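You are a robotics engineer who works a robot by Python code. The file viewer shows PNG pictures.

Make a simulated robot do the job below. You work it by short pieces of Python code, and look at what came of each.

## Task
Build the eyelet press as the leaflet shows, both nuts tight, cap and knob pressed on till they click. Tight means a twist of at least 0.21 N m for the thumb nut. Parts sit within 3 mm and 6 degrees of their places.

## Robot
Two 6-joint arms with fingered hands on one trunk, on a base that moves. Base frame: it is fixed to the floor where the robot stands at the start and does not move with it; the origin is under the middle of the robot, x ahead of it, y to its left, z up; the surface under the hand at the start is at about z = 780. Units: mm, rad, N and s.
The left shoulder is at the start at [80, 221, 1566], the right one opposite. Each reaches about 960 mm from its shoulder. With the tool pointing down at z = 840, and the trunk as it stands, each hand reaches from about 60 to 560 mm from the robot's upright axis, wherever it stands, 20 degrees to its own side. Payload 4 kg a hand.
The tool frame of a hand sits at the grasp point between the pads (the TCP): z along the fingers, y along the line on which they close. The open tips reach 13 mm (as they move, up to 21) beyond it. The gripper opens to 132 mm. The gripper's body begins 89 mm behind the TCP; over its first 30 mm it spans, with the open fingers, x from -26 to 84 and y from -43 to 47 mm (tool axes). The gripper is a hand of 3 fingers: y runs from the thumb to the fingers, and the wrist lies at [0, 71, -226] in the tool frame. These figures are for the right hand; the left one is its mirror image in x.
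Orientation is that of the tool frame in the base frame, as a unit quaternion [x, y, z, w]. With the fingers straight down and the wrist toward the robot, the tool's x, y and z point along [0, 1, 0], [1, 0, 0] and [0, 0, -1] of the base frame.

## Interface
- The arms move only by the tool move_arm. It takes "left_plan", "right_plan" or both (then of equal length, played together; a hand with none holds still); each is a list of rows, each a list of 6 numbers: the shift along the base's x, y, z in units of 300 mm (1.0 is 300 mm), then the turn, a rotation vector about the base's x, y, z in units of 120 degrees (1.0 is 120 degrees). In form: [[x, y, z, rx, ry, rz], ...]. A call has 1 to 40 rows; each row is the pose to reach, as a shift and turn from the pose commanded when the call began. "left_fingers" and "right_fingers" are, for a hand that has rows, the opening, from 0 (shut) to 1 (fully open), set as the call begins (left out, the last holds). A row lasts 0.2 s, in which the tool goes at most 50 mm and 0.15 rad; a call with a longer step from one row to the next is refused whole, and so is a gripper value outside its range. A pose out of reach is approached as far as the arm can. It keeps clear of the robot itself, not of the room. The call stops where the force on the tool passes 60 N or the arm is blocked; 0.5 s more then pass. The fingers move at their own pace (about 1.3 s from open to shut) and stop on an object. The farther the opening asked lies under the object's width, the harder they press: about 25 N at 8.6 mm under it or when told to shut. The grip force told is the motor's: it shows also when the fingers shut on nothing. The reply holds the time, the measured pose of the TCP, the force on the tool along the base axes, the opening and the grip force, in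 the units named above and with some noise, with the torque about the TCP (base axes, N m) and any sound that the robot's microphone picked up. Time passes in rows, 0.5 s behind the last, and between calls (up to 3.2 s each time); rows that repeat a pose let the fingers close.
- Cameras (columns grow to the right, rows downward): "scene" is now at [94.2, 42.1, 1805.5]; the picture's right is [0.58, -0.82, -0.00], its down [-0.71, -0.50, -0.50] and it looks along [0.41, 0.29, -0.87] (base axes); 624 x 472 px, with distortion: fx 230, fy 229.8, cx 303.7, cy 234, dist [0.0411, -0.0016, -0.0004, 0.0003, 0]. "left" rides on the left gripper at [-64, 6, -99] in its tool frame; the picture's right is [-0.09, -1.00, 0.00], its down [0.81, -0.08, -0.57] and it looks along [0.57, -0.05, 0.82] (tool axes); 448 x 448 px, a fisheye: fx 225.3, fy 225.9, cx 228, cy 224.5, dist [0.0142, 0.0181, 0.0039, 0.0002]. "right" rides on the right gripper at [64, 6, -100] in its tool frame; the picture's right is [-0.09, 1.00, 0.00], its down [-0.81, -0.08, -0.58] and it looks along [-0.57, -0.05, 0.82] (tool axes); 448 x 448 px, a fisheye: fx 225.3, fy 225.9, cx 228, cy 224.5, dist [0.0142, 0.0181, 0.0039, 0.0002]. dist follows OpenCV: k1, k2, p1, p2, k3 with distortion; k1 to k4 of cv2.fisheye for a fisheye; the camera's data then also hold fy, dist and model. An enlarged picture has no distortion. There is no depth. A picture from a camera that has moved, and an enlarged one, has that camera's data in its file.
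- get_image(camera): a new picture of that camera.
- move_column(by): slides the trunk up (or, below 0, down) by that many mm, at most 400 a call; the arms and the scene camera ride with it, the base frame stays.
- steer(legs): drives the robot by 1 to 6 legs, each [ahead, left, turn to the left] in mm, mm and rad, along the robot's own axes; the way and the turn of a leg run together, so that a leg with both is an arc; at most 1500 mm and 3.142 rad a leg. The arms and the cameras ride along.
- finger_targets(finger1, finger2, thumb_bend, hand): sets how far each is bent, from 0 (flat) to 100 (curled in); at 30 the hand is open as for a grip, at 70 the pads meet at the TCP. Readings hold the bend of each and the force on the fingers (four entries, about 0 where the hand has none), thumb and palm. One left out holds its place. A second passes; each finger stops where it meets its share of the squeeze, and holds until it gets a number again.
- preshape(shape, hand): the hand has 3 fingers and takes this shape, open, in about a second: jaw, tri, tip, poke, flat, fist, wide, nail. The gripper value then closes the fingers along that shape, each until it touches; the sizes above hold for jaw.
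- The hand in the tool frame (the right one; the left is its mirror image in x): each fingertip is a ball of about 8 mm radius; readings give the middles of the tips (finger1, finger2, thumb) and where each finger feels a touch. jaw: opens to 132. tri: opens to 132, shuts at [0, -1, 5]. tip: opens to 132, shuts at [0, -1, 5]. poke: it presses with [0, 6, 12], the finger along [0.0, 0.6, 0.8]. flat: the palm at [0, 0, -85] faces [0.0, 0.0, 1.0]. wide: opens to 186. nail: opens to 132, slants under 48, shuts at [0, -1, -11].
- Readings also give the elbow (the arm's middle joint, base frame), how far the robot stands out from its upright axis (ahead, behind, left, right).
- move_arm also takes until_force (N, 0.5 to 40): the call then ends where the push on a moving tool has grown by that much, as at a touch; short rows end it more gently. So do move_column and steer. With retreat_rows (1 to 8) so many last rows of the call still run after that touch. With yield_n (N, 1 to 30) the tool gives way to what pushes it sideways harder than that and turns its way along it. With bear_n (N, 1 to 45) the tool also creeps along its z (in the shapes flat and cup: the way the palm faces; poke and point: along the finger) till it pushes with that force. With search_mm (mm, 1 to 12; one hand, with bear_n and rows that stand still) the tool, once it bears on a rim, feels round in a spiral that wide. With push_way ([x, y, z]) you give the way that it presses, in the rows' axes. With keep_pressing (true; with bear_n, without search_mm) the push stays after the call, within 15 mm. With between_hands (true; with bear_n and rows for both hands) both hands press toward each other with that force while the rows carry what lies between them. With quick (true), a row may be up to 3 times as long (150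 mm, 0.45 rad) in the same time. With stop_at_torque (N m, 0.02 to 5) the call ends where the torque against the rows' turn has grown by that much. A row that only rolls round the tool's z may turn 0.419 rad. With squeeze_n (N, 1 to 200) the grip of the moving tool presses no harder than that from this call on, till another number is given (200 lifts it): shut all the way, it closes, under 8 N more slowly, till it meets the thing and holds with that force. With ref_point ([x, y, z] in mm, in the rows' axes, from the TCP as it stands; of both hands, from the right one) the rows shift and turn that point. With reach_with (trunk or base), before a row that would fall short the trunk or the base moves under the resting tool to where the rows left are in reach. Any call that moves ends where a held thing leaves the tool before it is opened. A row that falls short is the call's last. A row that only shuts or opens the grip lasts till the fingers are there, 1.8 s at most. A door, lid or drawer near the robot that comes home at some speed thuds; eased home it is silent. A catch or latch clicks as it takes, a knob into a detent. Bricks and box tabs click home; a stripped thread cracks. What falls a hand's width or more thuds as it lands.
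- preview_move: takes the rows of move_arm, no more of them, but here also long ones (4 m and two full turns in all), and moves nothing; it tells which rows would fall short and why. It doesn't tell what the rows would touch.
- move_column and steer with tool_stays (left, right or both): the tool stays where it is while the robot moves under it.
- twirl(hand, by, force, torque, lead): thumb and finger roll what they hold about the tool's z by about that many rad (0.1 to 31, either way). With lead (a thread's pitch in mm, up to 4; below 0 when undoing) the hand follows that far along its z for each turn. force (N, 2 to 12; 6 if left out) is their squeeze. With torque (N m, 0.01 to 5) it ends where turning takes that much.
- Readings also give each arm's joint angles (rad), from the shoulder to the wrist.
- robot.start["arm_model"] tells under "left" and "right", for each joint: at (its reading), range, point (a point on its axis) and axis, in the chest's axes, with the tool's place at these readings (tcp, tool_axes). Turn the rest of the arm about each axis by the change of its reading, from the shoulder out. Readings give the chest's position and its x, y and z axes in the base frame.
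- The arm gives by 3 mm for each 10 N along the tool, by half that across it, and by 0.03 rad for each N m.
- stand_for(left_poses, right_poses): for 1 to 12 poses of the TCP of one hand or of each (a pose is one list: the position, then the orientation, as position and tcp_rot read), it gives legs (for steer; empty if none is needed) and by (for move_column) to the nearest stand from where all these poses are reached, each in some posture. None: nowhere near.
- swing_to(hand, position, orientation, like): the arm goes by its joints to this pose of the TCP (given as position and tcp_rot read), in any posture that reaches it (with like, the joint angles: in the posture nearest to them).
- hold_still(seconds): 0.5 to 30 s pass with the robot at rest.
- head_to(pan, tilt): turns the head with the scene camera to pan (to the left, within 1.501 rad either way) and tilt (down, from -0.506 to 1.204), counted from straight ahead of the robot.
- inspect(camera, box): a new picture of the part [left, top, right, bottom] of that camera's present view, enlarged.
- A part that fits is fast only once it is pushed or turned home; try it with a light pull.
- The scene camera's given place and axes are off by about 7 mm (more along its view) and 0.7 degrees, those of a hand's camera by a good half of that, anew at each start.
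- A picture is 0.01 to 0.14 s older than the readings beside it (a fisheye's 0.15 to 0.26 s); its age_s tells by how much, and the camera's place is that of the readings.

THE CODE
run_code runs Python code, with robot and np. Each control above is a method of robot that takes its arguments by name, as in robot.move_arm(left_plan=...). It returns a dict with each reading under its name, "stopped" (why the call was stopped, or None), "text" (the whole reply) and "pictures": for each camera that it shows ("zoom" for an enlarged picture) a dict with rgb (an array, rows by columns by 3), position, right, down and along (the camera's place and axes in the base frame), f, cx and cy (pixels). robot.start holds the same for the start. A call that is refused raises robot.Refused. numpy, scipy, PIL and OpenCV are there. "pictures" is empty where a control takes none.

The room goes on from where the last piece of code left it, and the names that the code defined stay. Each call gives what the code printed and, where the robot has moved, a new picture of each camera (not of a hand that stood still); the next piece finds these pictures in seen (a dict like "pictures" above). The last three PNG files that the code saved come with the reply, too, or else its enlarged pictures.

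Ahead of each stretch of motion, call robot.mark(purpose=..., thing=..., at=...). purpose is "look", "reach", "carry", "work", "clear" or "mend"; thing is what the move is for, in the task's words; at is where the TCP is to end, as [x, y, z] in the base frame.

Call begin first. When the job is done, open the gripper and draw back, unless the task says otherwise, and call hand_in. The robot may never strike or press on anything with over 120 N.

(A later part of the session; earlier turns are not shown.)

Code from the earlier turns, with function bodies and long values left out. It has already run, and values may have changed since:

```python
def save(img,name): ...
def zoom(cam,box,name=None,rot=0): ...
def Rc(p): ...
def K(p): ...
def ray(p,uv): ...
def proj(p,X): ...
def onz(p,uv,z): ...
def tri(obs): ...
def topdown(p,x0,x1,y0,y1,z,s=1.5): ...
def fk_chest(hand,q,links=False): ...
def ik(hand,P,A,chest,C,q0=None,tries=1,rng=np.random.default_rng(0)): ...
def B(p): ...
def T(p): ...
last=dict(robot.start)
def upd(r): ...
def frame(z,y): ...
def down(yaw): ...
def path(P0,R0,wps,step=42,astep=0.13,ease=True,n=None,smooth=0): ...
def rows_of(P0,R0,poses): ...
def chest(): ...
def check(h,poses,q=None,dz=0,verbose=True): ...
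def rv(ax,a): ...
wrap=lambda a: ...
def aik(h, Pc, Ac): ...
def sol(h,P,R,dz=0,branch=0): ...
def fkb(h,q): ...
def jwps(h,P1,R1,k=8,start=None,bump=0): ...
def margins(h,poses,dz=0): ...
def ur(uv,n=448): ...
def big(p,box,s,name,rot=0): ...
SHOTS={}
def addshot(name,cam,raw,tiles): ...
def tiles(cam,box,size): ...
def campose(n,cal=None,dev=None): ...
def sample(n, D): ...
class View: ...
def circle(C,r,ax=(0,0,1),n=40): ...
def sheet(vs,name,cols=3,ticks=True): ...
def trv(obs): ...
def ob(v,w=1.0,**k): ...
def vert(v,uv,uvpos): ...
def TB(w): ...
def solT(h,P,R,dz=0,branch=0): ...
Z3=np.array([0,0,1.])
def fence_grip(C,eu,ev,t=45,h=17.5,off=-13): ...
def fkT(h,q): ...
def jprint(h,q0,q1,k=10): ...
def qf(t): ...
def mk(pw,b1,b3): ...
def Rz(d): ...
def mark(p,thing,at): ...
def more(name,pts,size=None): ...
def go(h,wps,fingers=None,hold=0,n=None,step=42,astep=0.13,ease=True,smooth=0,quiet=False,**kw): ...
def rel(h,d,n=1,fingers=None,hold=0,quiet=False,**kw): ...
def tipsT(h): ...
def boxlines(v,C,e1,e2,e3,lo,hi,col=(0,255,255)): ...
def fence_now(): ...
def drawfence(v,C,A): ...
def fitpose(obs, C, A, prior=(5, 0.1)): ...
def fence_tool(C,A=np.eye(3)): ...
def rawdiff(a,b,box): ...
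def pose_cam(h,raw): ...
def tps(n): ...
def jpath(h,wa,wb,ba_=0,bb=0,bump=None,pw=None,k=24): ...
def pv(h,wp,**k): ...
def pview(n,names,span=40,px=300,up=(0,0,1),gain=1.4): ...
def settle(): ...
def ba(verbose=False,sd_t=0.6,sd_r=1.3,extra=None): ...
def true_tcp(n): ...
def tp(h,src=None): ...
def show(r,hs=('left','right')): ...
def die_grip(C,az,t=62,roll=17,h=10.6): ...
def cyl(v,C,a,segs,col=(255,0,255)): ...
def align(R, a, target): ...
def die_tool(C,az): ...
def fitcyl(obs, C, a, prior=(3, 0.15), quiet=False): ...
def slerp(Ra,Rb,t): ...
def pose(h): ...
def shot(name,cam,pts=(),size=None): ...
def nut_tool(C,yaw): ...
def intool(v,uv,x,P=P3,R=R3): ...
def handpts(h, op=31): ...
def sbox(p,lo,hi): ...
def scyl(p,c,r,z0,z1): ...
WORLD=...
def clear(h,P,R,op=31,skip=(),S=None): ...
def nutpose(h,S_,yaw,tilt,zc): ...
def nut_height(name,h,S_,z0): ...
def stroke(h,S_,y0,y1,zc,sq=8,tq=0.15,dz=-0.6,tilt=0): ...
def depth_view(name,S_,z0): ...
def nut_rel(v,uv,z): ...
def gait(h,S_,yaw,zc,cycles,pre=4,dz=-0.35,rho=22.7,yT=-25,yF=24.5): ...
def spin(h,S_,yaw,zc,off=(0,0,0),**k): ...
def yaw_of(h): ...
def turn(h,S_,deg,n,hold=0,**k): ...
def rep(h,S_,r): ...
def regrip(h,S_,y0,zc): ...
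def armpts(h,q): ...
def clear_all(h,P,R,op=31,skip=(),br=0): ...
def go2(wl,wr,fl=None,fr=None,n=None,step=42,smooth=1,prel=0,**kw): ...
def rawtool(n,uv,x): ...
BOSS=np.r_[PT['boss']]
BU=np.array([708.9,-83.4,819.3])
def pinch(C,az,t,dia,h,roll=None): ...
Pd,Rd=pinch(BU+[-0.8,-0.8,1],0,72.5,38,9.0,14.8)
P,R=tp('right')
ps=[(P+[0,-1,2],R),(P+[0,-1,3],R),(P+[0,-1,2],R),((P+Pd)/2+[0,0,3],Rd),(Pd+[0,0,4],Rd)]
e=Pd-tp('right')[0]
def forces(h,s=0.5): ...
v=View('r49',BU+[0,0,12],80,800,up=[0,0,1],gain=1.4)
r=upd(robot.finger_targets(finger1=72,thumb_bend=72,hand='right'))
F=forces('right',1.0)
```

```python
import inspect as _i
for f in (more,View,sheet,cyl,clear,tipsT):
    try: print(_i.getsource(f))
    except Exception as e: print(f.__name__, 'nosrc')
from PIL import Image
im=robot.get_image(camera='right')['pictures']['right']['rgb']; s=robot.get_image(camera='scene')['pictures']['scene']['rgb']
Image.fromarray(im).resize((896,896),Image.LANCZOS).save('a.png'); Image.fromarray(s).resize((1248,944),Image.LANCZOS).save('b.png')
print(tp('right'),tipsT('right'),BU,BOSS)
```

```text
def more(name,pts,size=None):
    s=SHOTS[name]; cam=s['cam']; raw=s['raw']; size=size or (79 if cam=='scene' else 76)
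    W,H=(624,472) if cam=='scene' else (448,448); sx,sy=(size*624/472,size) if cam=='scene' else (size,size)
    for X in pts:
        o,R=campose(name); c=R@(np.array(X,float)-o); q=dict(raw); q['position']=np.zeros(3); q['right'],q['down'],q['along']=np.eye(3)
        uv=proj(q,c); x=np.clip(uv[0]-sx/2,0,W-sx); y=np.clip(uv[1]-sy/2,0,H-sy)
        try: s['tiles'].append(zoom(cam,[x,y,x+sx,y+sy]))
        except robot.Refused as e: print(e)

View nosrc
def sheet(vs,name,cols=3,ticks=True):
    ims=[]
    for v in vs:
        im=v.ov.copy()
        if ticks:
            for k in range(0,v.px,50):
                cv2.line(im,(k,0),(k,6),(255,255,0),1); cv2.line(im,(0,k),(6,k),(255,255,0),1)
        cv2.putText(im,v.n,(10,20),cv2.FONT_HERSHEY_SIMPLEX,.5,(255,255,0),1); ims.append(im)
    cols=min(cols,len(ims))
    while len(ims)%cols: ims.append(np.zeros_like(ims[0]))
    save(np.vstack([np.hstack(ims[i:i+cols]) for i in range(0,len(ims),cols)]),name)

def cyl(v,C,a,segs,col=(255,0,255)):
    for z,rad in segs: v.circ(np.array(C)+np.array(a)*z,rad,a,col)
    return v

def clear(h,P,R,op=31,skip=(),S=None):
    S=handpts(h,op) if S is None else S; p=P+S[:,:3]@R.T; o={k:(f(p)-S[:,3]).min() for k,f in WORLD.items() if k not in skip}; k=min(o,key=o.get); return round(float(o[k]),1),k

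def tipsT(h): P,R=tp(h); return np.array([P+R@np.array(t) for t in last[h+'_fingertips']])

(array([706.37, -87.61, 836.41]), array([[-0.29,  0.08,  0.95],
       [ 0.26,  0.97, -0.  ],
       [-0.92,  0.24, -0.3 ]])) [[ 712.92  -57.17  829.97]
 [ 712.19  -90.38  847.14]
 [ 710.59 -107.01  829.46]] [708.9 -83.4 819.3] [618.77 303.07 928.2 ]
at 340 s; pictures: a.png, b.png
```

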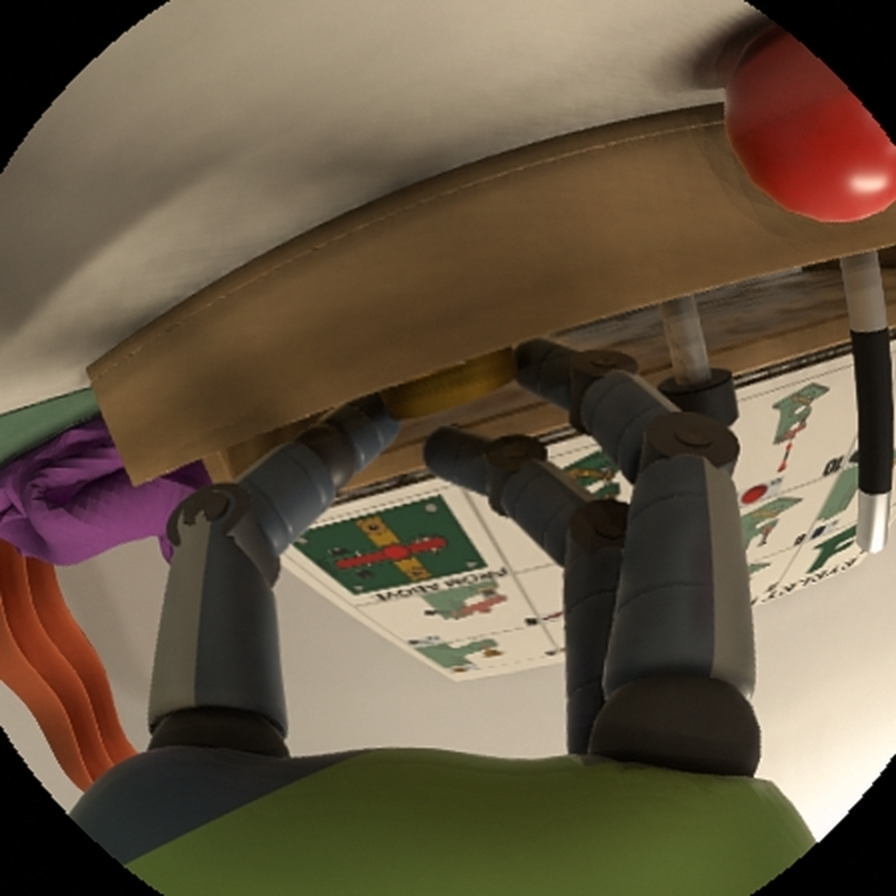

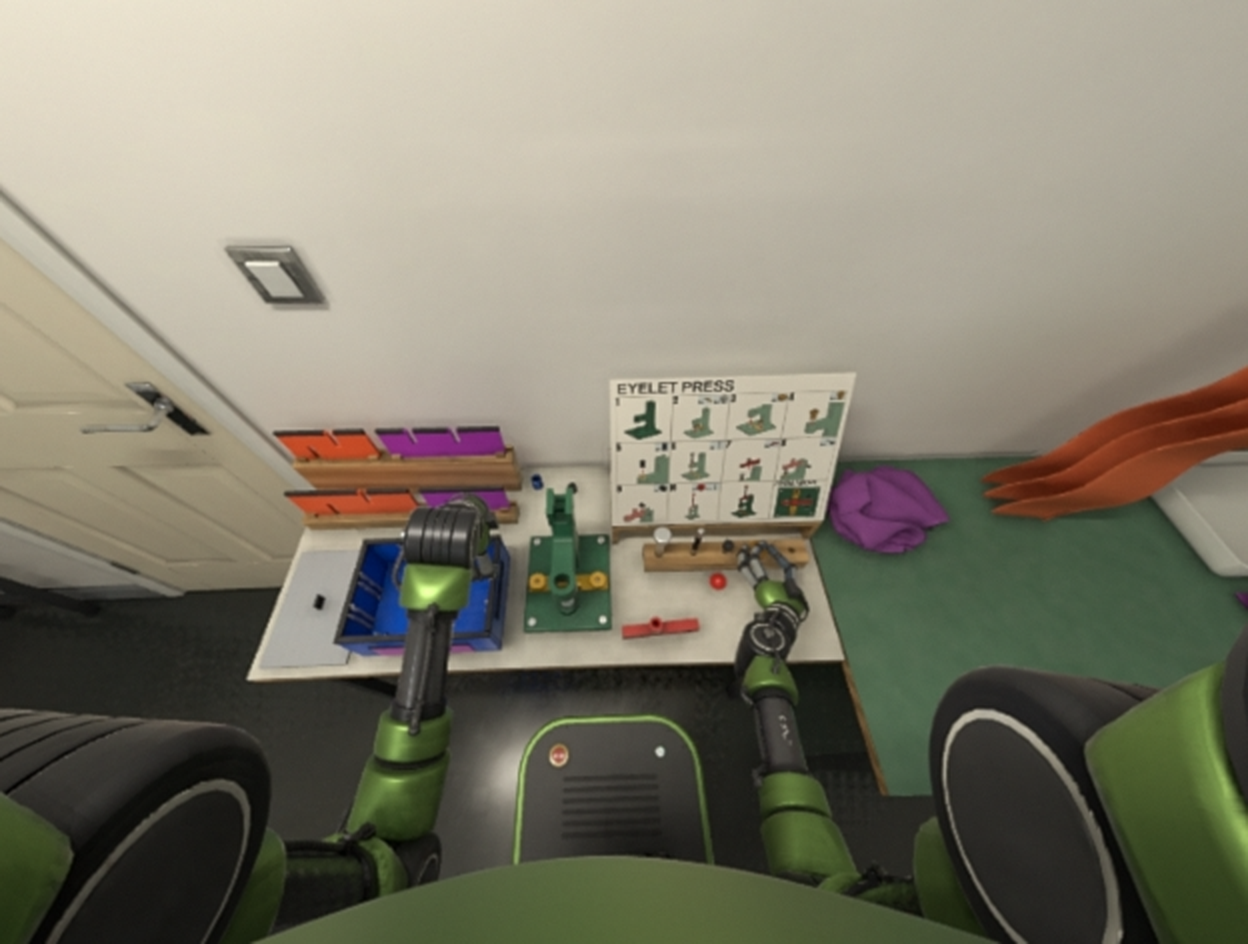

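```python
def contacts(h):
    P,R=tp(h); out=[]
    for tip,tc in zip(last[h+'_fingertips'],last[h+'_touch']):
        if isinstance(tc,(list,tuple)) and len(tc)==3:
            n=R@(np.array(tc)-np.array(tip)); out.append((P+R@np.array(tc),n/np.linalg.norm(n)))
    for c,n in out: print('  contact',c,'n',n)
    return out
print(last['right_touch'])
mark('carry','brass bush',[704.5,-87.6,886])
r=rel('right',[-1.3,0,4],n=3,hold=3,quiet=True); print(r['stopped'],T(r['right_mean force']),r['right_finger forces'],r['right_opening'],tp('right')[0],r['right_fingertips']); contacts('right')
```

```text
[[10.0, 22.3, 8.3], None, [1.4, -13.9, 6.3]]
None [-0.52  0.06  3.87] [2.2, 0.0, 0.1, 0.0, 2.7, 0.0] 25.4 [705.92 -87.77 842.21] [[12.4, 25.2, 10.2], [-12.3, 0.4, 2.3], [0.2, -14.2, 6.9]]
  contact [713.96 -64.24 828.81] n [-0.02 -0.62 -0.79]
  contact [ 711.44 -100.95  829.12] n [ 0.02  0.07 -1.  ]
at 341 s; pictures: scene, right
```

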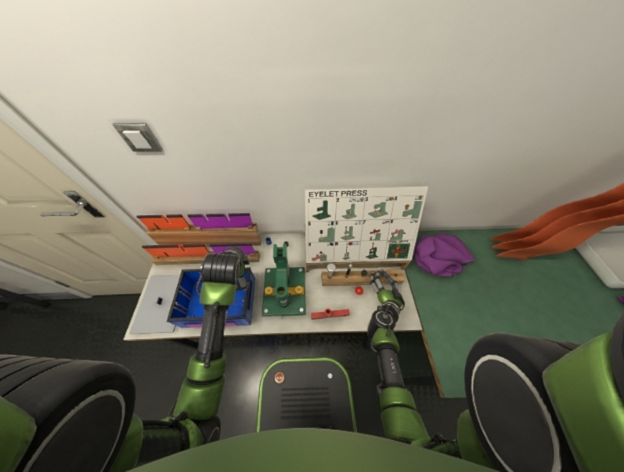

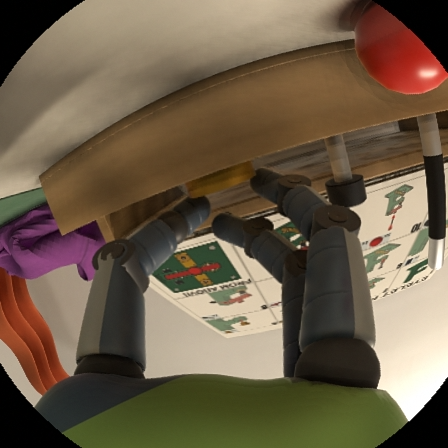

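```python
np.set_printoptions(precision=1,suppress=True,linewidth=220)
for k,s in SHOTS.items():
    st=s.get('st')
    if not st or k[0] not in 'rs': continue
    try:
        P,R=tp('right',st)
        if st['t']>230 or st['right_shape']!='jaw': print(k,st['t'],st['right_shape'],P,'z',np.round(R[:,2]*10),'y',np.round(R[:,1]*10),st['right_opening'],st['right_fingertips'],st['right_finger forces'],st.get('right_touch'))
    except Exception as e: print(k,e)
np.set_printoptions(precision=2,suppress=True,linewidth=200)
print(last['right_fingertips'],last['right_touch'])
```

```text
r17 66.6 tip [ 640.5 -135.8  851.8] z [  0.   0. -10.] y [-6.  8. -0.] 131.9 [[12.1, 73.9, 6.2], [-12.6, 74.4, 6.1], [0.2, -74.2, 4.4]] [0.0, 0.1, 0.0, 0.0, 0.1, 0.0] [[8.9, 13.9, 5.8], None, [2.1, -11.5, 3.7]]
r18 74.7 tip [660.5 242.5 837.9] z [ -0.  -0. -10.] y [-10.  -1.   0.] 23.6 [[12.1, 18.6, 5.6], [-11.5, 17.9, 5.1], [-0.2, -19.2, 2.7]] [4.6, 4.5, 0.0, 0.0, 8.8, 0.0] [[9.9, 14.3, 4.9], [-8.4, 13.9, 4.8], [1.0, -12.8, 2.5]]
s18 74.7 tip [660.5 242.5 837.9] z [ -0.  -0. -10.] y [-10.  -1.   0.] 23.6 [[12.1, 18.6, 5.6], [-11.5, 17.9, 5.1], [-0.2, -19.2, 2.7]] [4.6, 4.5, 0.0, 0.0, 8.8, 0.0] [[9.9, 14.3, 4.9], [-8.4, 13.9, 4.8], [1.0, -12.8, 2.5]]
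r19 79.0 tip [659.5 242.9 823.5] z [ -0.  -0. -10.] y [-10.  -1.   0.] 23.5 [[12.1, 18.6, 5.6], [-12.1, 17.8, 4.8], [-0.2, -19.7, 3.2]] [4.8, 4.7, 0.0, 0.0, 8.0, 0.0] [[10.3, 12.7, 3.8], [-9.1, 13.5, 4.1], [0.9, -13.4, 3.1]]
r20 85.1 tip [659.6 242.8 823.4] z [ -0.  -0. -10.] y [-10.   2.   0.] 31.5 [[11.5, 23.6, 4.6], [-11.9, 24.5, 5.7], [0.0, -24.6, 3.3]] [0.0, 0.0, 0.1, 0.0, 0.0, 0.0] [[10.3, 12.7, 3.8], [-9.1, 13.5, 4.1], [0.9, -13.4, 3.1]]
r21 104.7 tip [660.5 242.1 823.2] z [  0.  -0. -10.] y [-9.  3. -0.] 22.3 [[12.2, 18.3, 5.5], [-12.4, 17.4, 4.6], [1.0, -20.6, 4.1]] [3.0, 3.4, 0.0, 0.0, 8.6, 0.1] [[9.8, 14.2, 4.7], [-8.4, 13.0, 4.6], [1.5, -11.9, 3.4]]
r22 113.9 tip [657.4 242.  821.8] z [  0.   0. -10.] y [-10.  -1.  -0.] 33.1 [[12.0, 23.9, 5.4], [-11.9, 24.1, 4.9], [0.3, -24.6, 4.2]] [0.0, 0.0, 0.1, 0.0, 0.0, 0.0] [[9.8, 14.2, 4.7], [-8.4, 13.0, 4.6], [1.5, -11.9, 3.4]]
r23 121.8 tip [662.4 243.3 821.2] z [  0.  -0. -10.] y [-10.  -1.  -0.] 32.4 [[12.0, 23.9, 5.4], [-11.9, 24.1, 4.9], [0.3, -24.6, 4.2]] [0.0, 0.0, 0.0, 0.0, 0.0, 0.0] [[9.8, 14.2, 4.7], [-8.4, 13.0, 4.6], [1.5, -11.9, 3.4]]
r24 129.6 tip [660.7 243.7 821.2] z [ -0.   0. -10.] y [-10.  -1.   0.] 32.8 [[11.3, 24.0, 4.9], [-11.8, 23.7, 4.2], [0.3, -24.6, 4.2]] [0.0, 0.0, 0.1, 0.0, 0.0, 0.0] [[9.8, 14.2, 4.7], [-8.4, 13.0, 4.6], [1.5, -11.9, 3.4]]
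r25 138.6 tip [660.5 243.9 821.2] z [  0.  -0. -10.] y [-10.  -1.  -0.] 33.2 [[11.3, 24.0, 4.9], [-11.0, 24.1, 4.7], [0.3, -24.6, 4.2]] [0.1, 0.1, 0.0, 0.0, 0.1, 0.0] [[9.8, 14.2, 4.7], [-8.4, 13.0, 4.6], [1.5, -11.9, 3.4]]
r26 147.6 tip [661.8 242.8 817.1] z [  0.   0. -10.] y [-10.  -1.  -0.] 32.2 [[11.3, 24.0, 4.9], [-11.9, 24.1, 4.7], [0.3, -24.6, 4.2]] [0.1, 0.1, 0.0, 0.1, 0.1, 0.1] [[9.8, 14.2, 4.7], [-8.4, 13.0, 4.6], [1.5, -11.9, 3.4]]
r27 156.7 tip [661.2 242.8 817.5] z [ -0.  -0. -10.] y [-10.  -1.   0.] 32.9 [[11.3, 24.0, 4.9], [-11.9, 24.1, 4.7], [0.3, -24.6, 4.2]] [0.0, 0.1, 0.0, 0.0, 0.0, 0.1] [[9.8, 14.2, 4.7], [-8.4, 13.0, 4.6], [1.5, -11.9, 3.4]]
r28 165.8 tip [659.8 244.  817.7] z [ -0.   0. -10.] y [-10.  -1.   0.] 32.8 [[11.3, 24.0, 4.9], [-11.9, 24.1, 4.7], [0.3, -24.6, 4.2]] [0.1, 0.0, 0.1, 0.0, 0.0, 0.0] [[9.8, 14.2, 4.7], [-8.4, 13.0, 4.6], [1.5, -11.9, 3.4]]
r29 179.7 tip [660.7 244.3 818.2] z [ -0.   0. -10.] y [-10.  -3.  -0.] 22.9 [[11.8, 17.5, 3.7], [-12.0, 17.1, 5.2], [0.2, -18.8, 2.9]] [10.7, 11.5, 0.1, 0.1, 22.9, 0.0] [[7.6, 14.2, 4.1], [-7.9, 12.6, 4.4], [0.0, -12.2, 3.2]]
r30 186.6 tip [660.8 242.9 817.2] z [ -0.   0. -10.] y [-10.  -0.   0.] 22.6 [[11.9, 17.3, 4.3], [-12.0, 17.1, 5.2], [0.2, -18.8, 2.9]] [14.8, 11.4, 0.0, 0.1, 24.0, 0.0] [[8.1, 13.3, 4.0], [-8.0, 13.2, 5.0], [0.4, -11.8, 3.1]]
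r31 190.6 tip [609.3 164.9 885.5] z [  0.   0. -10.] y [-10.   1.  -0.] 38.9 [[11.9, 26.4, 5.2], [-11.9, 28.1, 4.7], [0.1, -29.2, 3.8]] [0.0, 0.0, 0.0, 0.1, 0.0, 0.0] [[8.1, 13.3, 4.0], [-8.0, 13.2, 5.0], [0.4, -11.8, 3.1]]
s31 190.6 tip [609.3 164.9 885.5] z [  0.   0. -10.] y [-10.   1.  -0.] 38.9 [[11.9, 26.4, 5.2], [-11.9, 28.1, 4.7], [0.1, -29.2, 3.8]] [0.0, 0.0, 0.0, 0.1, 0.0, 0.0] [[8.1, 13.3, 4.0], [-8.0, 13.2, 5.0], [0.4, -11.8, 3.1]]
r33 208.2 tip [609.5 165.9 886.1] z [  0.   0. -10.] y [-10.   1.  -0.] 38.9 [[11.9, 26.4, 5.2], [-11.9, 28.1, 4.7], [0.1, -29.2, 3.8]] [0.1, 0.1, 0.0, 0.0, 0.0, 0.0] [[8.1, 13.3, 4.0], [-8.0, 13.2, 5.0], [0.4, -11.8, 3.1]]
r38 291.2 nail [696.8 -83.3 882.3] z [ -0.   0. -10.] y [-5.  9.  0.] 43.0 [[12.4, 30.5, -11.3], [-11.7, 29.9, -10.3], [-0.2, -30.9, -11.2]] [0.0, 0.0, 0.0, 0.0, 0.0, 0.0] [[8.1, 13.3, 4.0], [-8.0, 13.2, 5.0], [0.4, -11.8, 3.1]]
r39 295.9 jaw [704.4 -85.6 859.5] z [ 9. -0. -3.] y [ 1. 10.  2.] 41.9 [[11.5, 30.3, 6.1], [-12.1, 28.7, 5.5], [0.2, -30.1, 3.9]] [0.0, 0.1, 0.0, 0.0, 0.1, 0.1] [[8.1, 13.3, 4.0], [-8.0, 13.2, 5.0], [0.4, -11.8, 3.1]]
r40 299.8 jaw [705.3 -83.  837.8] z [ 9. -0. -3.] y [ 1. 10.  2.] 41.9 [[11.5, 30.3, 6.1], [-12.1, 28.7, 5.5], [-0.4, -29.8, 3.9]] [0.0, 0.0, 0.0, 0.1, 2.0, 0.1] [None, None, [4.8, -32.5, 14.1]]
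r41 304.9 jaw [706.7 -84.  847.2] z [ 9. -0. -3.] y [ 1. 10.  2.] 20.2 [[11.8, 18.3, 5.8], [-12.1, 18.2, 5.0], [-0.1, -20.2, 3.9]] [0.1, 0.0, 0.0, 0.0, 0.1, 0.0] [[11.1, 19.9, 4.7], None, [1.7, -17.1, 4.3]]
r42 309.8 jaw [706.5 -84.3 835. ] z [ 9. -0. -3.] y [ 1. 10.  2.] 30.4 [[11.8, 24.6, 5.2], [-12.3, 15.2, 2.9], [0.1, -21.8, 2.8]] [5.5, 0.0, 0.1, 0.1, 8.4, 0.0] [[10.3, 19.6, 4.5], None, [2.5, -17.2, 4.5]]
r43 311.7 jaw [707.  -84.  844.7] z [ 9.  0. -3.] y [ 1. 10.  2.] 26.7 [[11.7, 22.1, 6.2], [-11.6, 20.8, 5.0], [-0.2, -21.7, 4.4]] [0.1, 0.0, 0.0, 0.1, 0.1, 0.0] [[10.3, 19.6, 4.5], None, [2.5, -17.2, 4.5]]
r44 313.7 jaw [707.  -84.  844.7] z [ 9.  0. -3.] y [ 1. 10.  2.] 26.7 [[11.7, 22.1, 6.2], [-11.6, 20.8, 5.0], [-0.2, -21.7, 4.4]] [0.0, 0.0, 0.0, 0.0, 0.0, 0.0] [[10.3, 19.6, 4.5], None, [2.5, -17.2, 4.5]]
r45 320.4 jaw [708.4 -87.4 834.2] z [10. -0. -3.] y [ 1. 10.  2.] 22.0 [[12.3, 27.2, 5.3], [-12.0, -6.3, -2.0], [-0.2, -19.8, 3.0]] [13.7, 0.0, 0.1, 0.1, 20.6, 0.1] [[9.9, 21.9, 4.9], None, [2.0, -13.9, 3.3]]
r46 322.7 jaw [710.  -83.3 844.2] z [10.  0. -3.] y [ 1. 10.  2.] 12.0 [[11.0, 14.3, 2.6], [-11.5, -3.7, 0.3], [0.3, -6.9, -1.3]] [5.5, 0.1, 0.1, 0.0, 0.0, 0.0] [[17.0, 12.1, 10.7], None, None]
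r47 325.4 jaw [710.  -83.3 844.2] z [10.  0. -3.] y [ 1. 10.  2.] 12.0 [[11.0, 14.3, 2.6], [-11.5, -3.7, 0.3], [0.3, -6.9, -1.3]] [5.3, 0.0, 0.1, 0.1, 0.0, 0.1] [[15.8, 12.3, 11.3], None, None]
r48 334.4 jaw [706.8 -87.2 833.5] z [10. -0. -3.] y [ 1. 10.  2.] 22.3 [[11.9, 27.6, 5.4], [-12.4, -3.6, 0.3], [-0.2, -19.2, 2.3]] [11.2, 0.0, 0.1, 0.0, 13.0, 0.0] [[10.2, 23.1, 4.9], None, [1.6, -13.7, 2.6]]
r49 337.1 jaw [705.7 -88.1 835.1] z [10. -0. -3.] y [ 1. 10.  2.] 21.8 [[13.2, 25.6, 4.4], [-12.3, 0.4, 2.3], [-0.1, -22.8, 3.7]] [5.1, 0.1, 0.0, 0.1, 4.7, 0.0] [[9.6, 21.2, 4.7], None, [1.1, -14.8, 3.5]]
[[12.4, 25.2, 10.2], [-12.3, 0.4, 2.3], [0.2, -14.2, 6.9]] [[16.1, 20.1, 11.6], None, [7.1, -15.5, 9.2]]
at 341 s; pictures: none, as the robot has not moved
```

```python
s=SHOTS['r38']; print(len(s['tiles']), s['st']['right_bend'])
P,R=tp('right',s['st'])
tips=[P+R@np.array(t) for t in s['st']['right_fingertips']]
vs=[]
for X in (tips[0],tips[2],(tips[0]+tips[2])/2):
    v=View('r38',X,70 if len(vs)<2 else 130,500); vs.append(v)
    for t in tips: v.cross(t)
sheet(vs,'a.png',3)
Image.fromarray(s['raw']['rgb']).resize((896,896),Image.LANCZOS).save('b.png')
print([m for m in dir(vs[0]) if not m.startswith('_')])
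```

```text
5 [61.0, 60.0, 48.0]
['M', 'c', 'circ', 'cray', 'cross', 'dots', 'f', 'im', 'line', 'n', 'on', 'ov', 'pr', 'px', 'ray']
at 341 s; pictures: a.png, b.png
```

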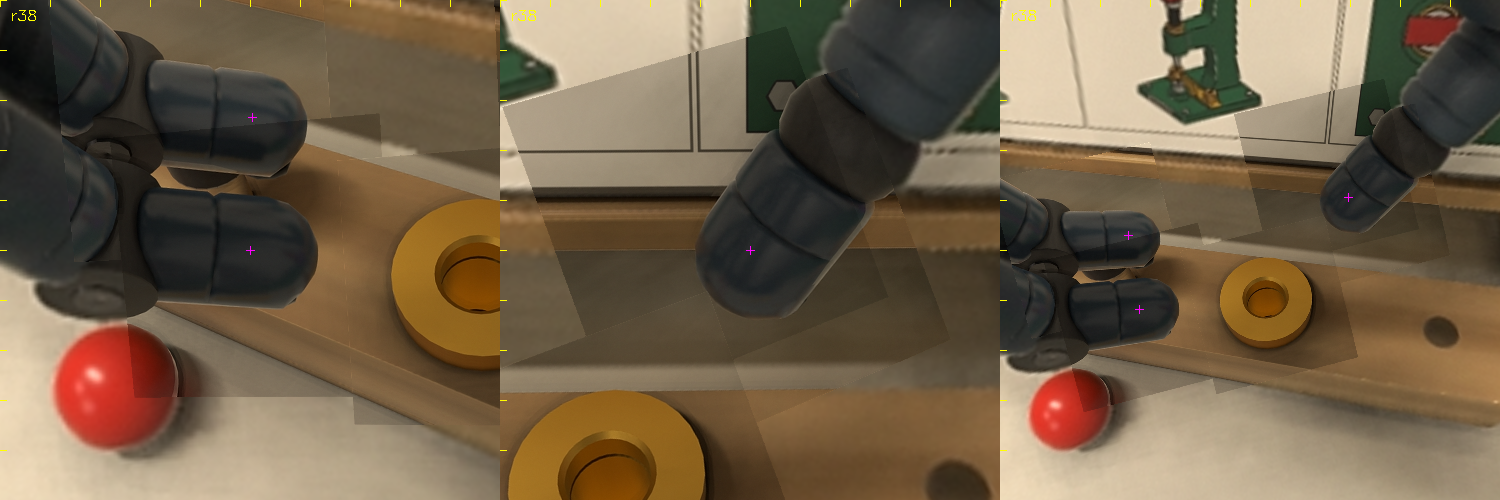

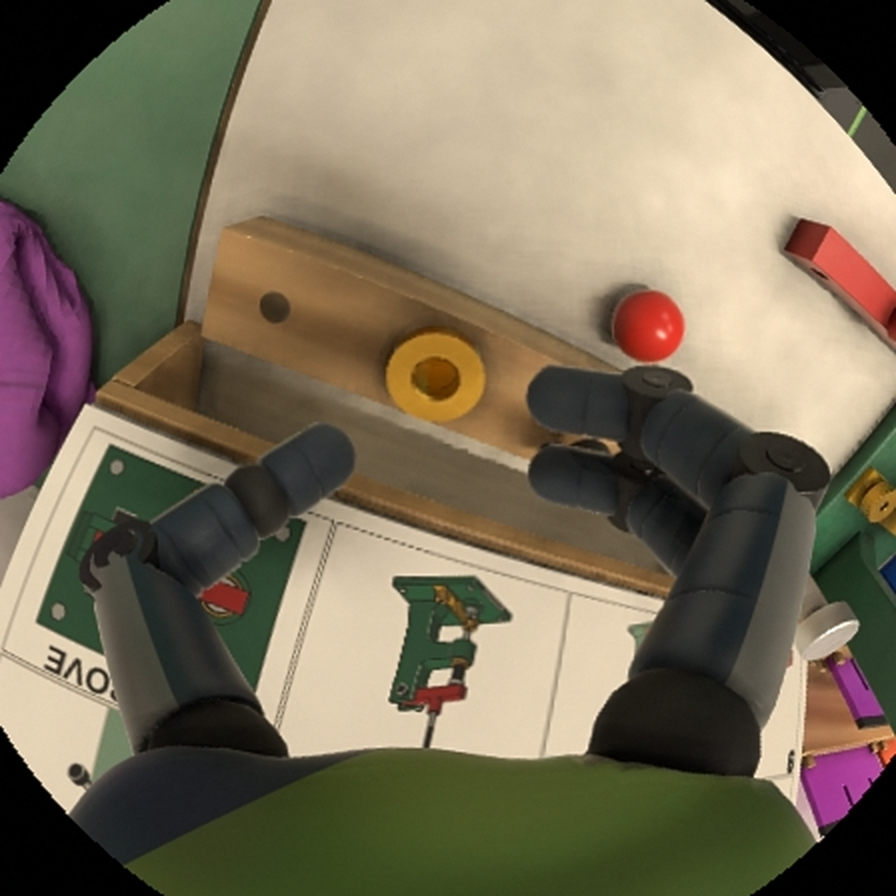

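```python
s=SHOTS['r38']; P,R=tp('right',s['st'])
def on_tool(v,px,x,P,R):
    o,d=v.ray(*px) if v.ray.__code__.co_argcount==3 else v.ray(px)
    o=R.T@(o-P); d=R.T@d; return o+d*(x-o[0])/d[0]
print('finger tip',on_tool(vs[0],(250,250),12,P,R),'joint',on_tool(vs[0],(110,240),12,P,R),'nail',on_tool(vs[0],(296,300),12,P,R),on_tool(vs[0],(296,300),7,P,R))
print('finger2 tip',on_tool(vs[0],(252,118),-12,P,R),'joint',on_tool(vs[0],(120,105),-12,P,R),'nail',on_tool(vs[0],(290,168),-12,P,R),on_tool(vs[0],(290,168),-7,P,R))
print('thumb tip',on_tool(vs[1],(250,250),0,P,R),'joint',on_tool(vs[1],(352,140),0,P,R),'nail',on_tool(vs[1],(295,315),0,P,R),on_tool(vs[1],(295,315),5,P,R))
v1=View('r38',tips[0],30,600,gain=2.5); v2=View('r38',tips[1],30,600,gain=2.5); v3=View('r38',tips[2],30,600,gain=2.5)
sheet([v1,v2,v3],'a.png',3)
```

```text
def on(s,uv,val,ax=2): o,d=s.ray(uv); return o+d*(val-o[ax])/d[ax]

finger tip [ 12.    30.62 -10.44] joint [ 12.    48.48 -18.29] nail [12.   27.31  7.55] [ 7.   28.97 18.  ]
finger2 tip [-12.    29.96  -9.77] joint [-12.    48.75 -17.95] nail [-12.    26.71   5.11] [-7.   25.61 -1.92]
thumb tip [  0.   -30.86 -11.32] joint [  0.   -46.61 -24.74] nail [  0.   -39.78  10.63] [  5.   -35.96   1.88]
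at 341 s; pictures: a.png
```

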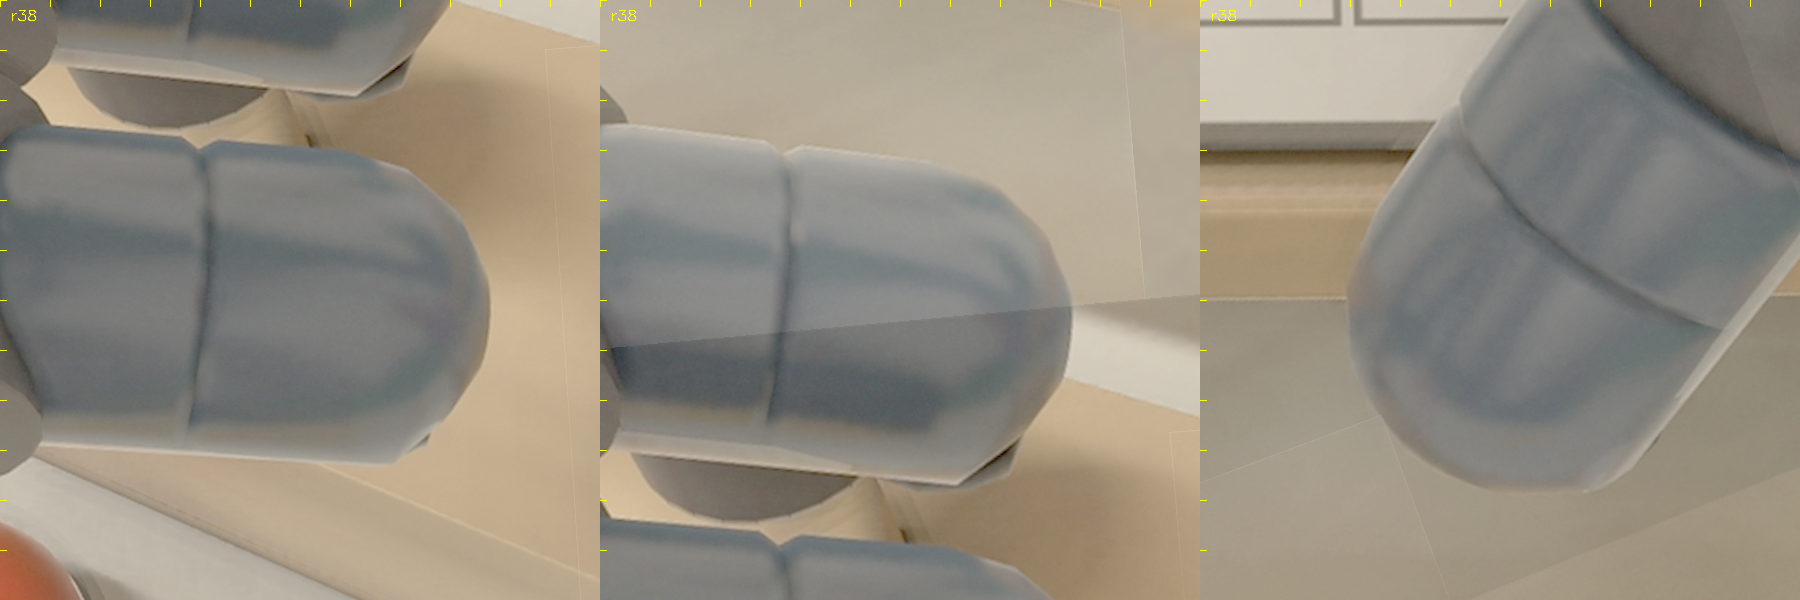

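```python
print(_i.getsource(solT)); print(robot.start['arm_model']['right'])
def pinch_up(C,az,t,dia,h,roll=None):
    roll=roll or np.degrees(np.arcsin(12.2/(dia+11))); a=np.radians(az); t=np.radians(t); f=np.array([np.cos(a),np.sin(a),0]); p=np.array([-np.sin(a),np.cos(a),0])
    R=frame(f*np.sin(t)-Z3*np.cos(t),-p)@rv([0,0,1],-np.radians(roll))
    return np.array(C,float)+[0,0,h]-R@np.array([-6.1,-0.2,4.3]),R
for az in (10,20,30,40,50):
    for t in (80,86):
        P,R=pinch_up(BU,az,t,38,6.5)
        print(az,t,P,R[2],[(round(m,2),np.round(q,2)) for m,q in (solT('right',P,R,0,b) for b in (0,1))],clear('right',P,R,34,skip=('rack',)))
for az in (30,45,60):
    P,R=pinch_up(BOSS,az,86,38,8)
    print(az,P,[(round(m,2),np.round(q,2)) for m,q in (solT('right',P,R,0,b) for b in (0,1))],clear('right',P,R,34,skip=('boss',)))
```

```text
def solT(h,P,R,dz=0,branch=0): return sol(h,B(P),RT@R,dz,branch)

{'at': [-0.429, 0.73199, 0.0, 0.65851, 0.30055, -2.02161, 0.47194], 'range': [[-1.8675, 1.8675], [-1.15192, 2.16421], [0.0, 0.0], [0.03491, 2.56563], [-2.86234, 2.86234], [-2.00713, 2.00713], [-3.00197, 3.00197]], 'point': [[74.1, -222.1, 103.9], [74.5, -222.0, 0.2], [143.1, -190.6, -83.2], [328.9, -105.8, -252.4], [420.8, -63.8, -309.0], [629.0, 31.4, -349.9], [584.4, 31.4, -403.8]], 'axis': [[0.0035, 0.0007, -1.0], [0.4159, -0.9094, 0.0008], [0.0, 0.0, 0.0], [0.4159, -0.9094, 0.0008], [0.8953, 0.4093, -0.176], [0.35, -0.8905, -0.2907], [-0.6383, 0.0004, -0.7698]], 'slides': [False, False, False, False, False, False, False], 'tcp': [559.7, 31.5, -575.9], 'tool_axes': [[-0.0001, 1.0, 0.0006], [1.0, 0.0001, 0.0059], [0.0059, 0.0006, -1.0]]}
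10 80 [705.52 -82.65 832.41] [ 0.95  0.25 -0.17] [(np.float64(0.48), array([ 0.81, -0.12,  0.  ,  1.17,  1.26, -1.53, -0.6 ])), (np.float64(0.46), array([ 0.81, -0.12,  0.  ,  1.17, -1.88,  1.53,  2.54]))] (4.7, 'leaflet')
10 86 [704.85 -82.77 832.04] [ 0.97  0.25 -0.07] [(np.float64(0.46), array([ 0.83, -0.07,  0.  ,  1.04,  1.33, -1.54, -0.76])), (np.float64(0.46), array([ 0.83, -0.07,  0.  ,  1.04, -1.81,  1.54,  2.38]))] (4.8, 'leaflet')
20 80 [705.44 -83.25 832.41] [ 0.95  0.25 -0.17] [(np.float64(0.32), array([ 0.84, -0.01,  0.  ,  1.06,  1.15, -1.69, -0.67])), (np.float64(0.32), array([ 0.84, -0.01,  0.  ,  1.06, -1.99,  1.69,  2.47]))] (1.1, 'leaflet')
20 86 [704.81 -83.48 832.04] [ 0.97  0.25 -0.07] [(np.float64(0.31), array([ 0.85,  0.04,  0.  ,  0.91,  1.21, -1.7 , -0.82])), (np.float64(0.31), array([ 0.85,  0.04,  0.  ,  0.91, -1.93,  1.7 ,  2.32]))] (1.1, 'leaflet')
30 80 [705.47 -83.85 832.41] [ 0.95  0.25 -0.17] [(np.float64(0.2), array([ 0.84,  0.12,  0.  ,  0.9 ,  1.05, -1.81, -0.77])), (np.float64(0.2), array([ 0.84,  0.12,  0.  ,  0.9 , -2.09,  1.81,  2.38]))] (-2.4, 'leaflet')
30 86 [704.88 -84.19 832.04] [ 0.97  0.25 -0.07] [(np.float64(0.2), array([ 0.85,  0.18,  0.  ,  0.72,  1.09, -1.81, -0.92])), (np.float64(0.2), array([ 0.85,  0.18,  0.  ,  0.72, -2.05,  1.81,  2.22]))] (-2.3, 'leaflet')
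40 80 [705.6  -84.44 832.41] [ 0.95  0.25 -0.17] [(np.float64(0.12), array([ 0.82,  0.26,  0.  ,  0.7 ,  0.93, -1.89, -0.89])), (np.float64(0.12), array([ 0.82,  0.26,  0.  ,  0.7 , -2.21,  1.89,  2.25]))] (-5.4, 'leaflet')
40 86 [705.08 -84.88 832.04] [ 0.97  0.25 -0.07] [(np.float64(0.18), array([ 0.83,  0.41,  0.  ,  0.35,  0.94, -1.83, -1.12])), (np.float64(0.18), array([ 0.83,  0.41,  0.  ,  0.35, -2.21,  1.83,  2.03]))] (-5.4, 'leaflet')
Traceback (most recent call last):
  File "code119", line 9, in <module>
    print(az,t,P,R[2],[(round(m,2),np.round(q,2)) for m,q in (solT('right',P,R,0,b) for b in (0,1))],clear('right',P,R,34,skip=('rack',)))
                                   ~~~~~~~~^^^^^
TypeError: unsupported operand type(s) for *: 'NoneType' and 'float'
at 341 s; pictures: none, as the robot has not moved
```

```python
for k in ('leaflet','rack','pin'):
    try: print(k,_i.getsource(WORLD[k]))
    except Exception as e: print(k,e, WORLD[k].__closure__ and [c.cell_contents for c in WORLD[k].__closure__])
P,R=pinch_up(BU,30,86,38,6.5); S=handpts('right',34); p=P+S[:,:3]@R.T; d=WORLD['leaflet'](p)-S[:,3]; i=np.argsort(d)[:4]; print(p[i],S[i],d[i])
shot('s50','scene',[[720,-83,830],[740,-190,830]])
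v=View('s50',[720,-120,830],330,900); 
for X in ([685,-178,820],[733,-178,820],[752,-212,865],[745,-100,850],[745,-100,865]): v.cross(X)
v2=View('r38',[740,-130,830],260,900)
for X in ([685,-178,820],[733,-178,820],[752,-212,865],[745,-100,850],[745,-100,865]): v2.cross(X)
sheet([v,v2],'a.png',2)
```

```text
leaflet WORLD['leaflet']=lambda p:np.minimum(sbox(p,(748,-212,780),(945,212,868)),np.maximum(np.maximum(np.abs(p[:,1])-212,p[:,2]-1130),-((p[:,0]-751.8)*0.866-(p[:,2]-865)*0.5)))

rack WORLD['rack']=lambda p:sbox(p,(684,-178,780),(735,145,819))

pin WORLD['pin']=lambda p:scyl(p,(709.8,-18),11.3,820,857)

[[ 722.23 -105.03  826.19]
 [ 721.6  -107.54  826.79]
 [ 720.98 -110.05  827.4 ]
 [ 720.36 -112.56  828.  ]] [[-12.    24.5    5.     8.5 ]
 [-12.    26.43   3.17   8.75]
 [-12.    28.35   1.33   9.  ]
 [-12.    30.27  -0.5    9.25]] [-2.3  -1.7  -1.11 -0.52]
at 341 s; pictures: a.png
```

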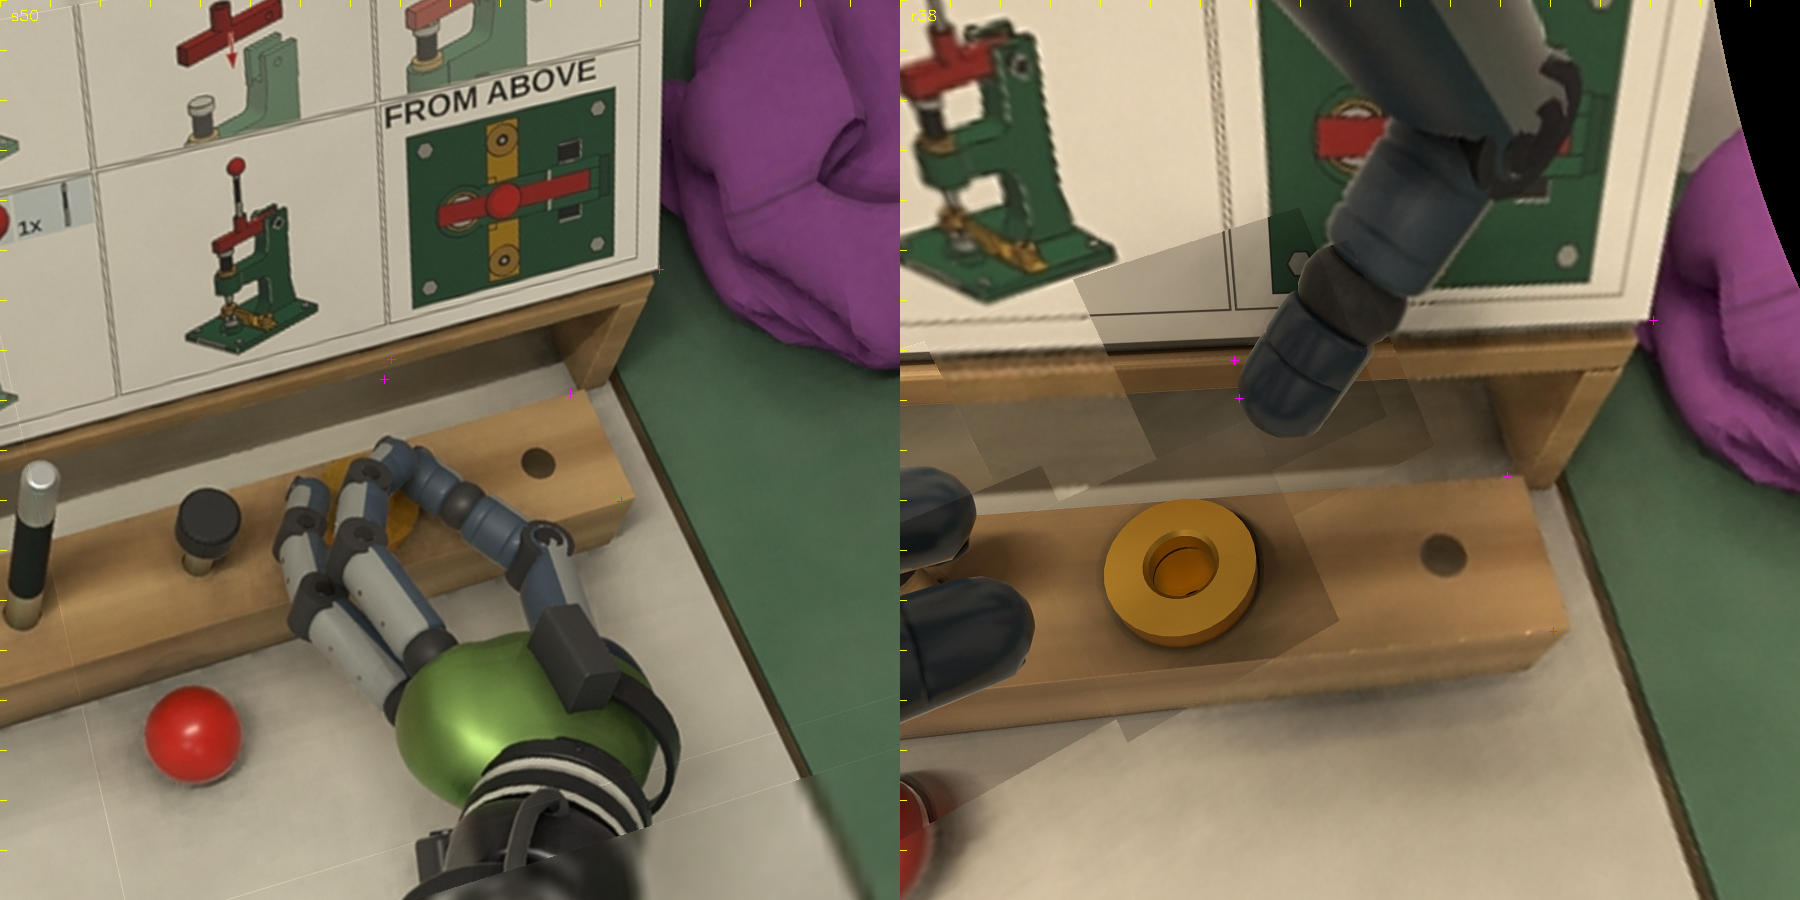

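```python
WORLD['leaflet']=lambda p:np.minimum(np.minimum(sbox(p,(748,-212,848),(945,212,868)),sbox(p,(748,-212,780),(945,-188,868))),np.maximum(np.maximum(np.abs(p[:,1])-212,np.maximum(p[:,2]-1130,860-p[:,2])),-((p[:,0]-751.8)*0.866-(p[:,2]-865)*0.5)))
WORLD['knob']=lambda p:np.linalg.norm(p-np.array([656.8,0,796]),axis=1)-17
WORLD['table']=lambda p:p[:,2]-781
def lowparts(P,R,op):
    d=(op-25)/2; out={}
    parts={'f nail':[((-12+sx,20+d+2.7,15.2),0) for sx in(-5.5,5.5)],'t nail':[((sx,-21-d-2.7,14.2),0) for sx in(-5.5,5.5)],
     'f nailback':[((-12+sx,20+d+14,1),0) for sx in(-5.5,5.5)],'t nailback':[((sx,-21-d-14,0),0) for sx in(-5.5,5.5)],
     'f pad':[((-12,20+d,5),8)],'t pad':[((0,-21-d,4),8)],
     'f mid':[(np.array((-12,32+d*.9,-8))*(1-s)+np.array((-12,47+d*.6,-35))*s,8.5+2*s) for s in np.linspace(0,1,6)],
     't mid':[(np.array((0,-33-d*.9,-11))*(1-s)+np.array((0,-55-d*.6,-38))*s,8.5+2*s) for s in np.linspace(0,1,6)]}
    for k,l in parts.items(): out[k]=round(float(min(sbox((P+R@np.array(c,float))[None],(685,-178,780),(733,145,820))[0]-r for c,r in l)),1)
    return out
for az in (20,30,36):
    for t in (78,83,88):
        P,R=pinch_up(BU,az,t,38,6.7); m,q=solT('right',P,R,0,0)
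        print(az,t,lowparts(P,R,33),None if q is None else round(m,2),clear('right',P,R,40,skip=('rack',)))
for az in (20,35,50,65):
    P,R=pinch_up(BOSS,az,83,38,8); m,q=solT('right',P,R,0,0)
    print(az,P,m,q,clear('right',P,R,40,skip=('boss','arm')))
```

```text
20 78 {'f nail': -0.5, 't nail': -2.2, 'f nailback': 5.2, 't nailback': -2.0, 'f pad': -1.8, 't pad': -2.2, 'f mid': 3.2, 't mid': -1.5} 0.32 (9.7, 'leaflet')
20 83 {'f nail': 0.4, 't nail': -1.4, 'f nailback': 4.9, 't nailback': -2.5, 'f pad': -1.8, 't pad': -2.2, 'f mid': 2.2, 't mid': -2.7} 0.31 (11.6, 'leaflet')
20 88 {'f nail': 1.3, 't nail': -0.6, 'f nailback': 4.6, 't nailback': -2.9, 'f pad': -1.7, 't pad': -2.3, 'f mid': 1.1, 't mid': -3.9} 0.31 (13.5, 'leaflet')
30 78 {'f nail': -0.5, 't nail': -2.2, 'f nailback': 5.2, 't nailback': 0.2, 'f pad': -1.8, 't pad': -2.2, 'f mid': 3.2, 't mid': 1.6} 0.2 (7.0, 'leaflet')
30 83 {'f nail': 0.4, 't nail': -1.4, 'f nailback': 4.9, 't nailback': -0.4, 'f pad': -1.8, 't pad': -2.2, 'f mid': 2.2, 't mid': 0.8} 0.2 (8.8, 'leaflet')
30 88 {'f nail': 1.3, 't nail': -0.6, 'f nailback': 4.6, 't nailback': -1.0, 'f pad': -1.7, 't pad': -2.3, 'f mid': 1.1, 't mid': 0.0} 0.2 (10.5, 'leaflet')
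36 78 {'f nail': 0.8, 't nail': -2.2, 'f nailback': 5.2, 't nailback': 3.2, 'f pad': -1.8, 't pad': -2.2, 'f mid': 3.2, 't mid': 3.5} 0.14 (5.6, 'leaflet')
36 83 {'f nail': 1.3, 't nail': -1.4, 'f nailback': 4.9, 't nailback': 2.6, 'f pad': -1.8, 't pad': -2.2, 'f mid': 2.2, 't mid': 2.8} 0.15 (7.3, 'leaflet')
36 88 {'f nail': 2.0, 't nail': -0.6, 'f nailback': 4.6, 't nailback': 2.0, 'f pad': -1.7, 't pad': -2.3, 'f mid': 1.1, 't mid': 2.2} 0.19 (8.9, 'leaflet')
20 [614.99 303.1  942.64] 0.7023849288178022 [-0.91 -0.45  0.    1.76  1.59 -0.13 -0.17] (58.6, 'column')
35 [615.11 302.12 942.64] 0.7051370293801239 [-0.59 -0.45  0.    1.76  1.48 -0.69 -0.21] (52.9, 'column')
50 [615.48 301.21 942.64] 0.7872777666539482 [-0.34 -0.36  0.    1.7   1.39 -1.19 -0.26] (45.8, 'column')
65 [616.07 300.42 942.64] 0.44363487447899574 [-0.21 -0.23  0.    1.6   1.31 -1.56 -0.32] (37.1, 'column')
at 341 s; pictures: none, as the robot has not moved
```

```python
P0,R0=tp('right')
G=pinch_up(BU,34,89,38,6.7); print(G[0],solT('right',*G,0,0),lowparts(*G,33))
A=(G[0]+[0,0,22],G[1])
w1=(P0+[-3,0,14],R0); w2=(np.array([675,-100,885.]),R0)
print(solT('right',*w2,0,0))
wp=[w1]+jpath('right',w2,(A[0]+[-14,-10,16],A[1]),0,0,bump=[0,-0.12,0,0.15,0,0,0])+[A]
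for P,R in wp[::2]+[wp[-1]]: print(P,R[:,2],R[:,1],clear('right',P,R,44))
pv('right',wp)
```

```text
[704.68 -84.65 832.03] (np.float64(0.19477523020004872), array([ 0.85,  0.33,  0.  ,  0.44,  1.04, -1.81, -1.1 ])) {'f nail': 1.8, 't nail': -0.4, 'f nailback': 4.5, 't nailback': 0.9, 'f pad': -1.7, 't pad': -2.3, 'f mid': 0.9, 't mid': 1.4}
(np.float64(0.6387249769563851), array([ 0.27, -0.51,  0.  ,  1.73, -1.37, -0.45, -0.03]))
[702.92 -87.77 856.21] [ 0.95 -0.   -0.3 ] [0.08 0.97 0.24] (9.0, 'pin')
[ 657.39 -140.32  858.89] [ 0.92 -0.16 -0.35] [0.29 0.89 0.34] (32.9, 'rack')
[ 633.57 -168.26  825.86] [ 0.85 -0.27 -0.44] [0.47 0.77 0.43] (20.9, 'table')
[ 607.97 -181.29  788.99] [ 0.77 -0.33 -0.55] [0.62 0.6  0.5 ] (-18.5, 'table')
[ 585.22 -179.    752.31] [ 0.67 -0.32 -0.67] [0.73 0.41 0.54] (-57.0, 'table')
[ 569.49 -163.21  720.32] [ 0.6  -0.24 -0.77] [0.8  0.21 0.56] (-89.9, 'table')
[ 563.84 -137.75  697.48] [ 0.55 -0.11 -0.83] [0.83 0.   0.55] (-112.6, 'table')
[ 569.72 -108.07  687.64] [ 0.54  0.05 -0.84] [ 0.83 -0.19  0.52] (-121.5, 'table')
[586.62 -80.46 693.51] [ 0.56  0.23 -0.79] [ 0.81 -0.36  0.47] (-114.0, 'table')
[612.05 -61.15 716.22] [ 0.62  0.39 -0.68] [ 0.76 -0.5   0.41] (-89.0, 'table')
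[641.67 -55.32 755.12] [ 0.7   0.51 -0.5 ] [ 0.7  -0.62  0.35] (-47.6, 'table')
[669.9  -66.25 807.72] [ 0.78  0.57 -0.27] [ 0.63 -0.72  0.3 ] (-16.5, 'rack')
[690.68 -94.65 870.03] [ 0.83  0.56 -0.02] [ 0.55 -0.8   0.25] (25.9, 'leaflet')
[704.68 -84.65 854.03] [ 0.83  0.56 -0.02] [ 0.55 -0.8   0.25] (5.8, 'leaflet')
27 right hand would fall short: row 2, 3, 4, 5, 6, 7, 8, 9, 10, 11, 12, 13, 14, 15, 16, 17, 18, 19, 20, 21, 22, 23, 24, 25, 26, 27 (row 2: the arm would meet the robot's bod
at 341 s; pictures: scene
```

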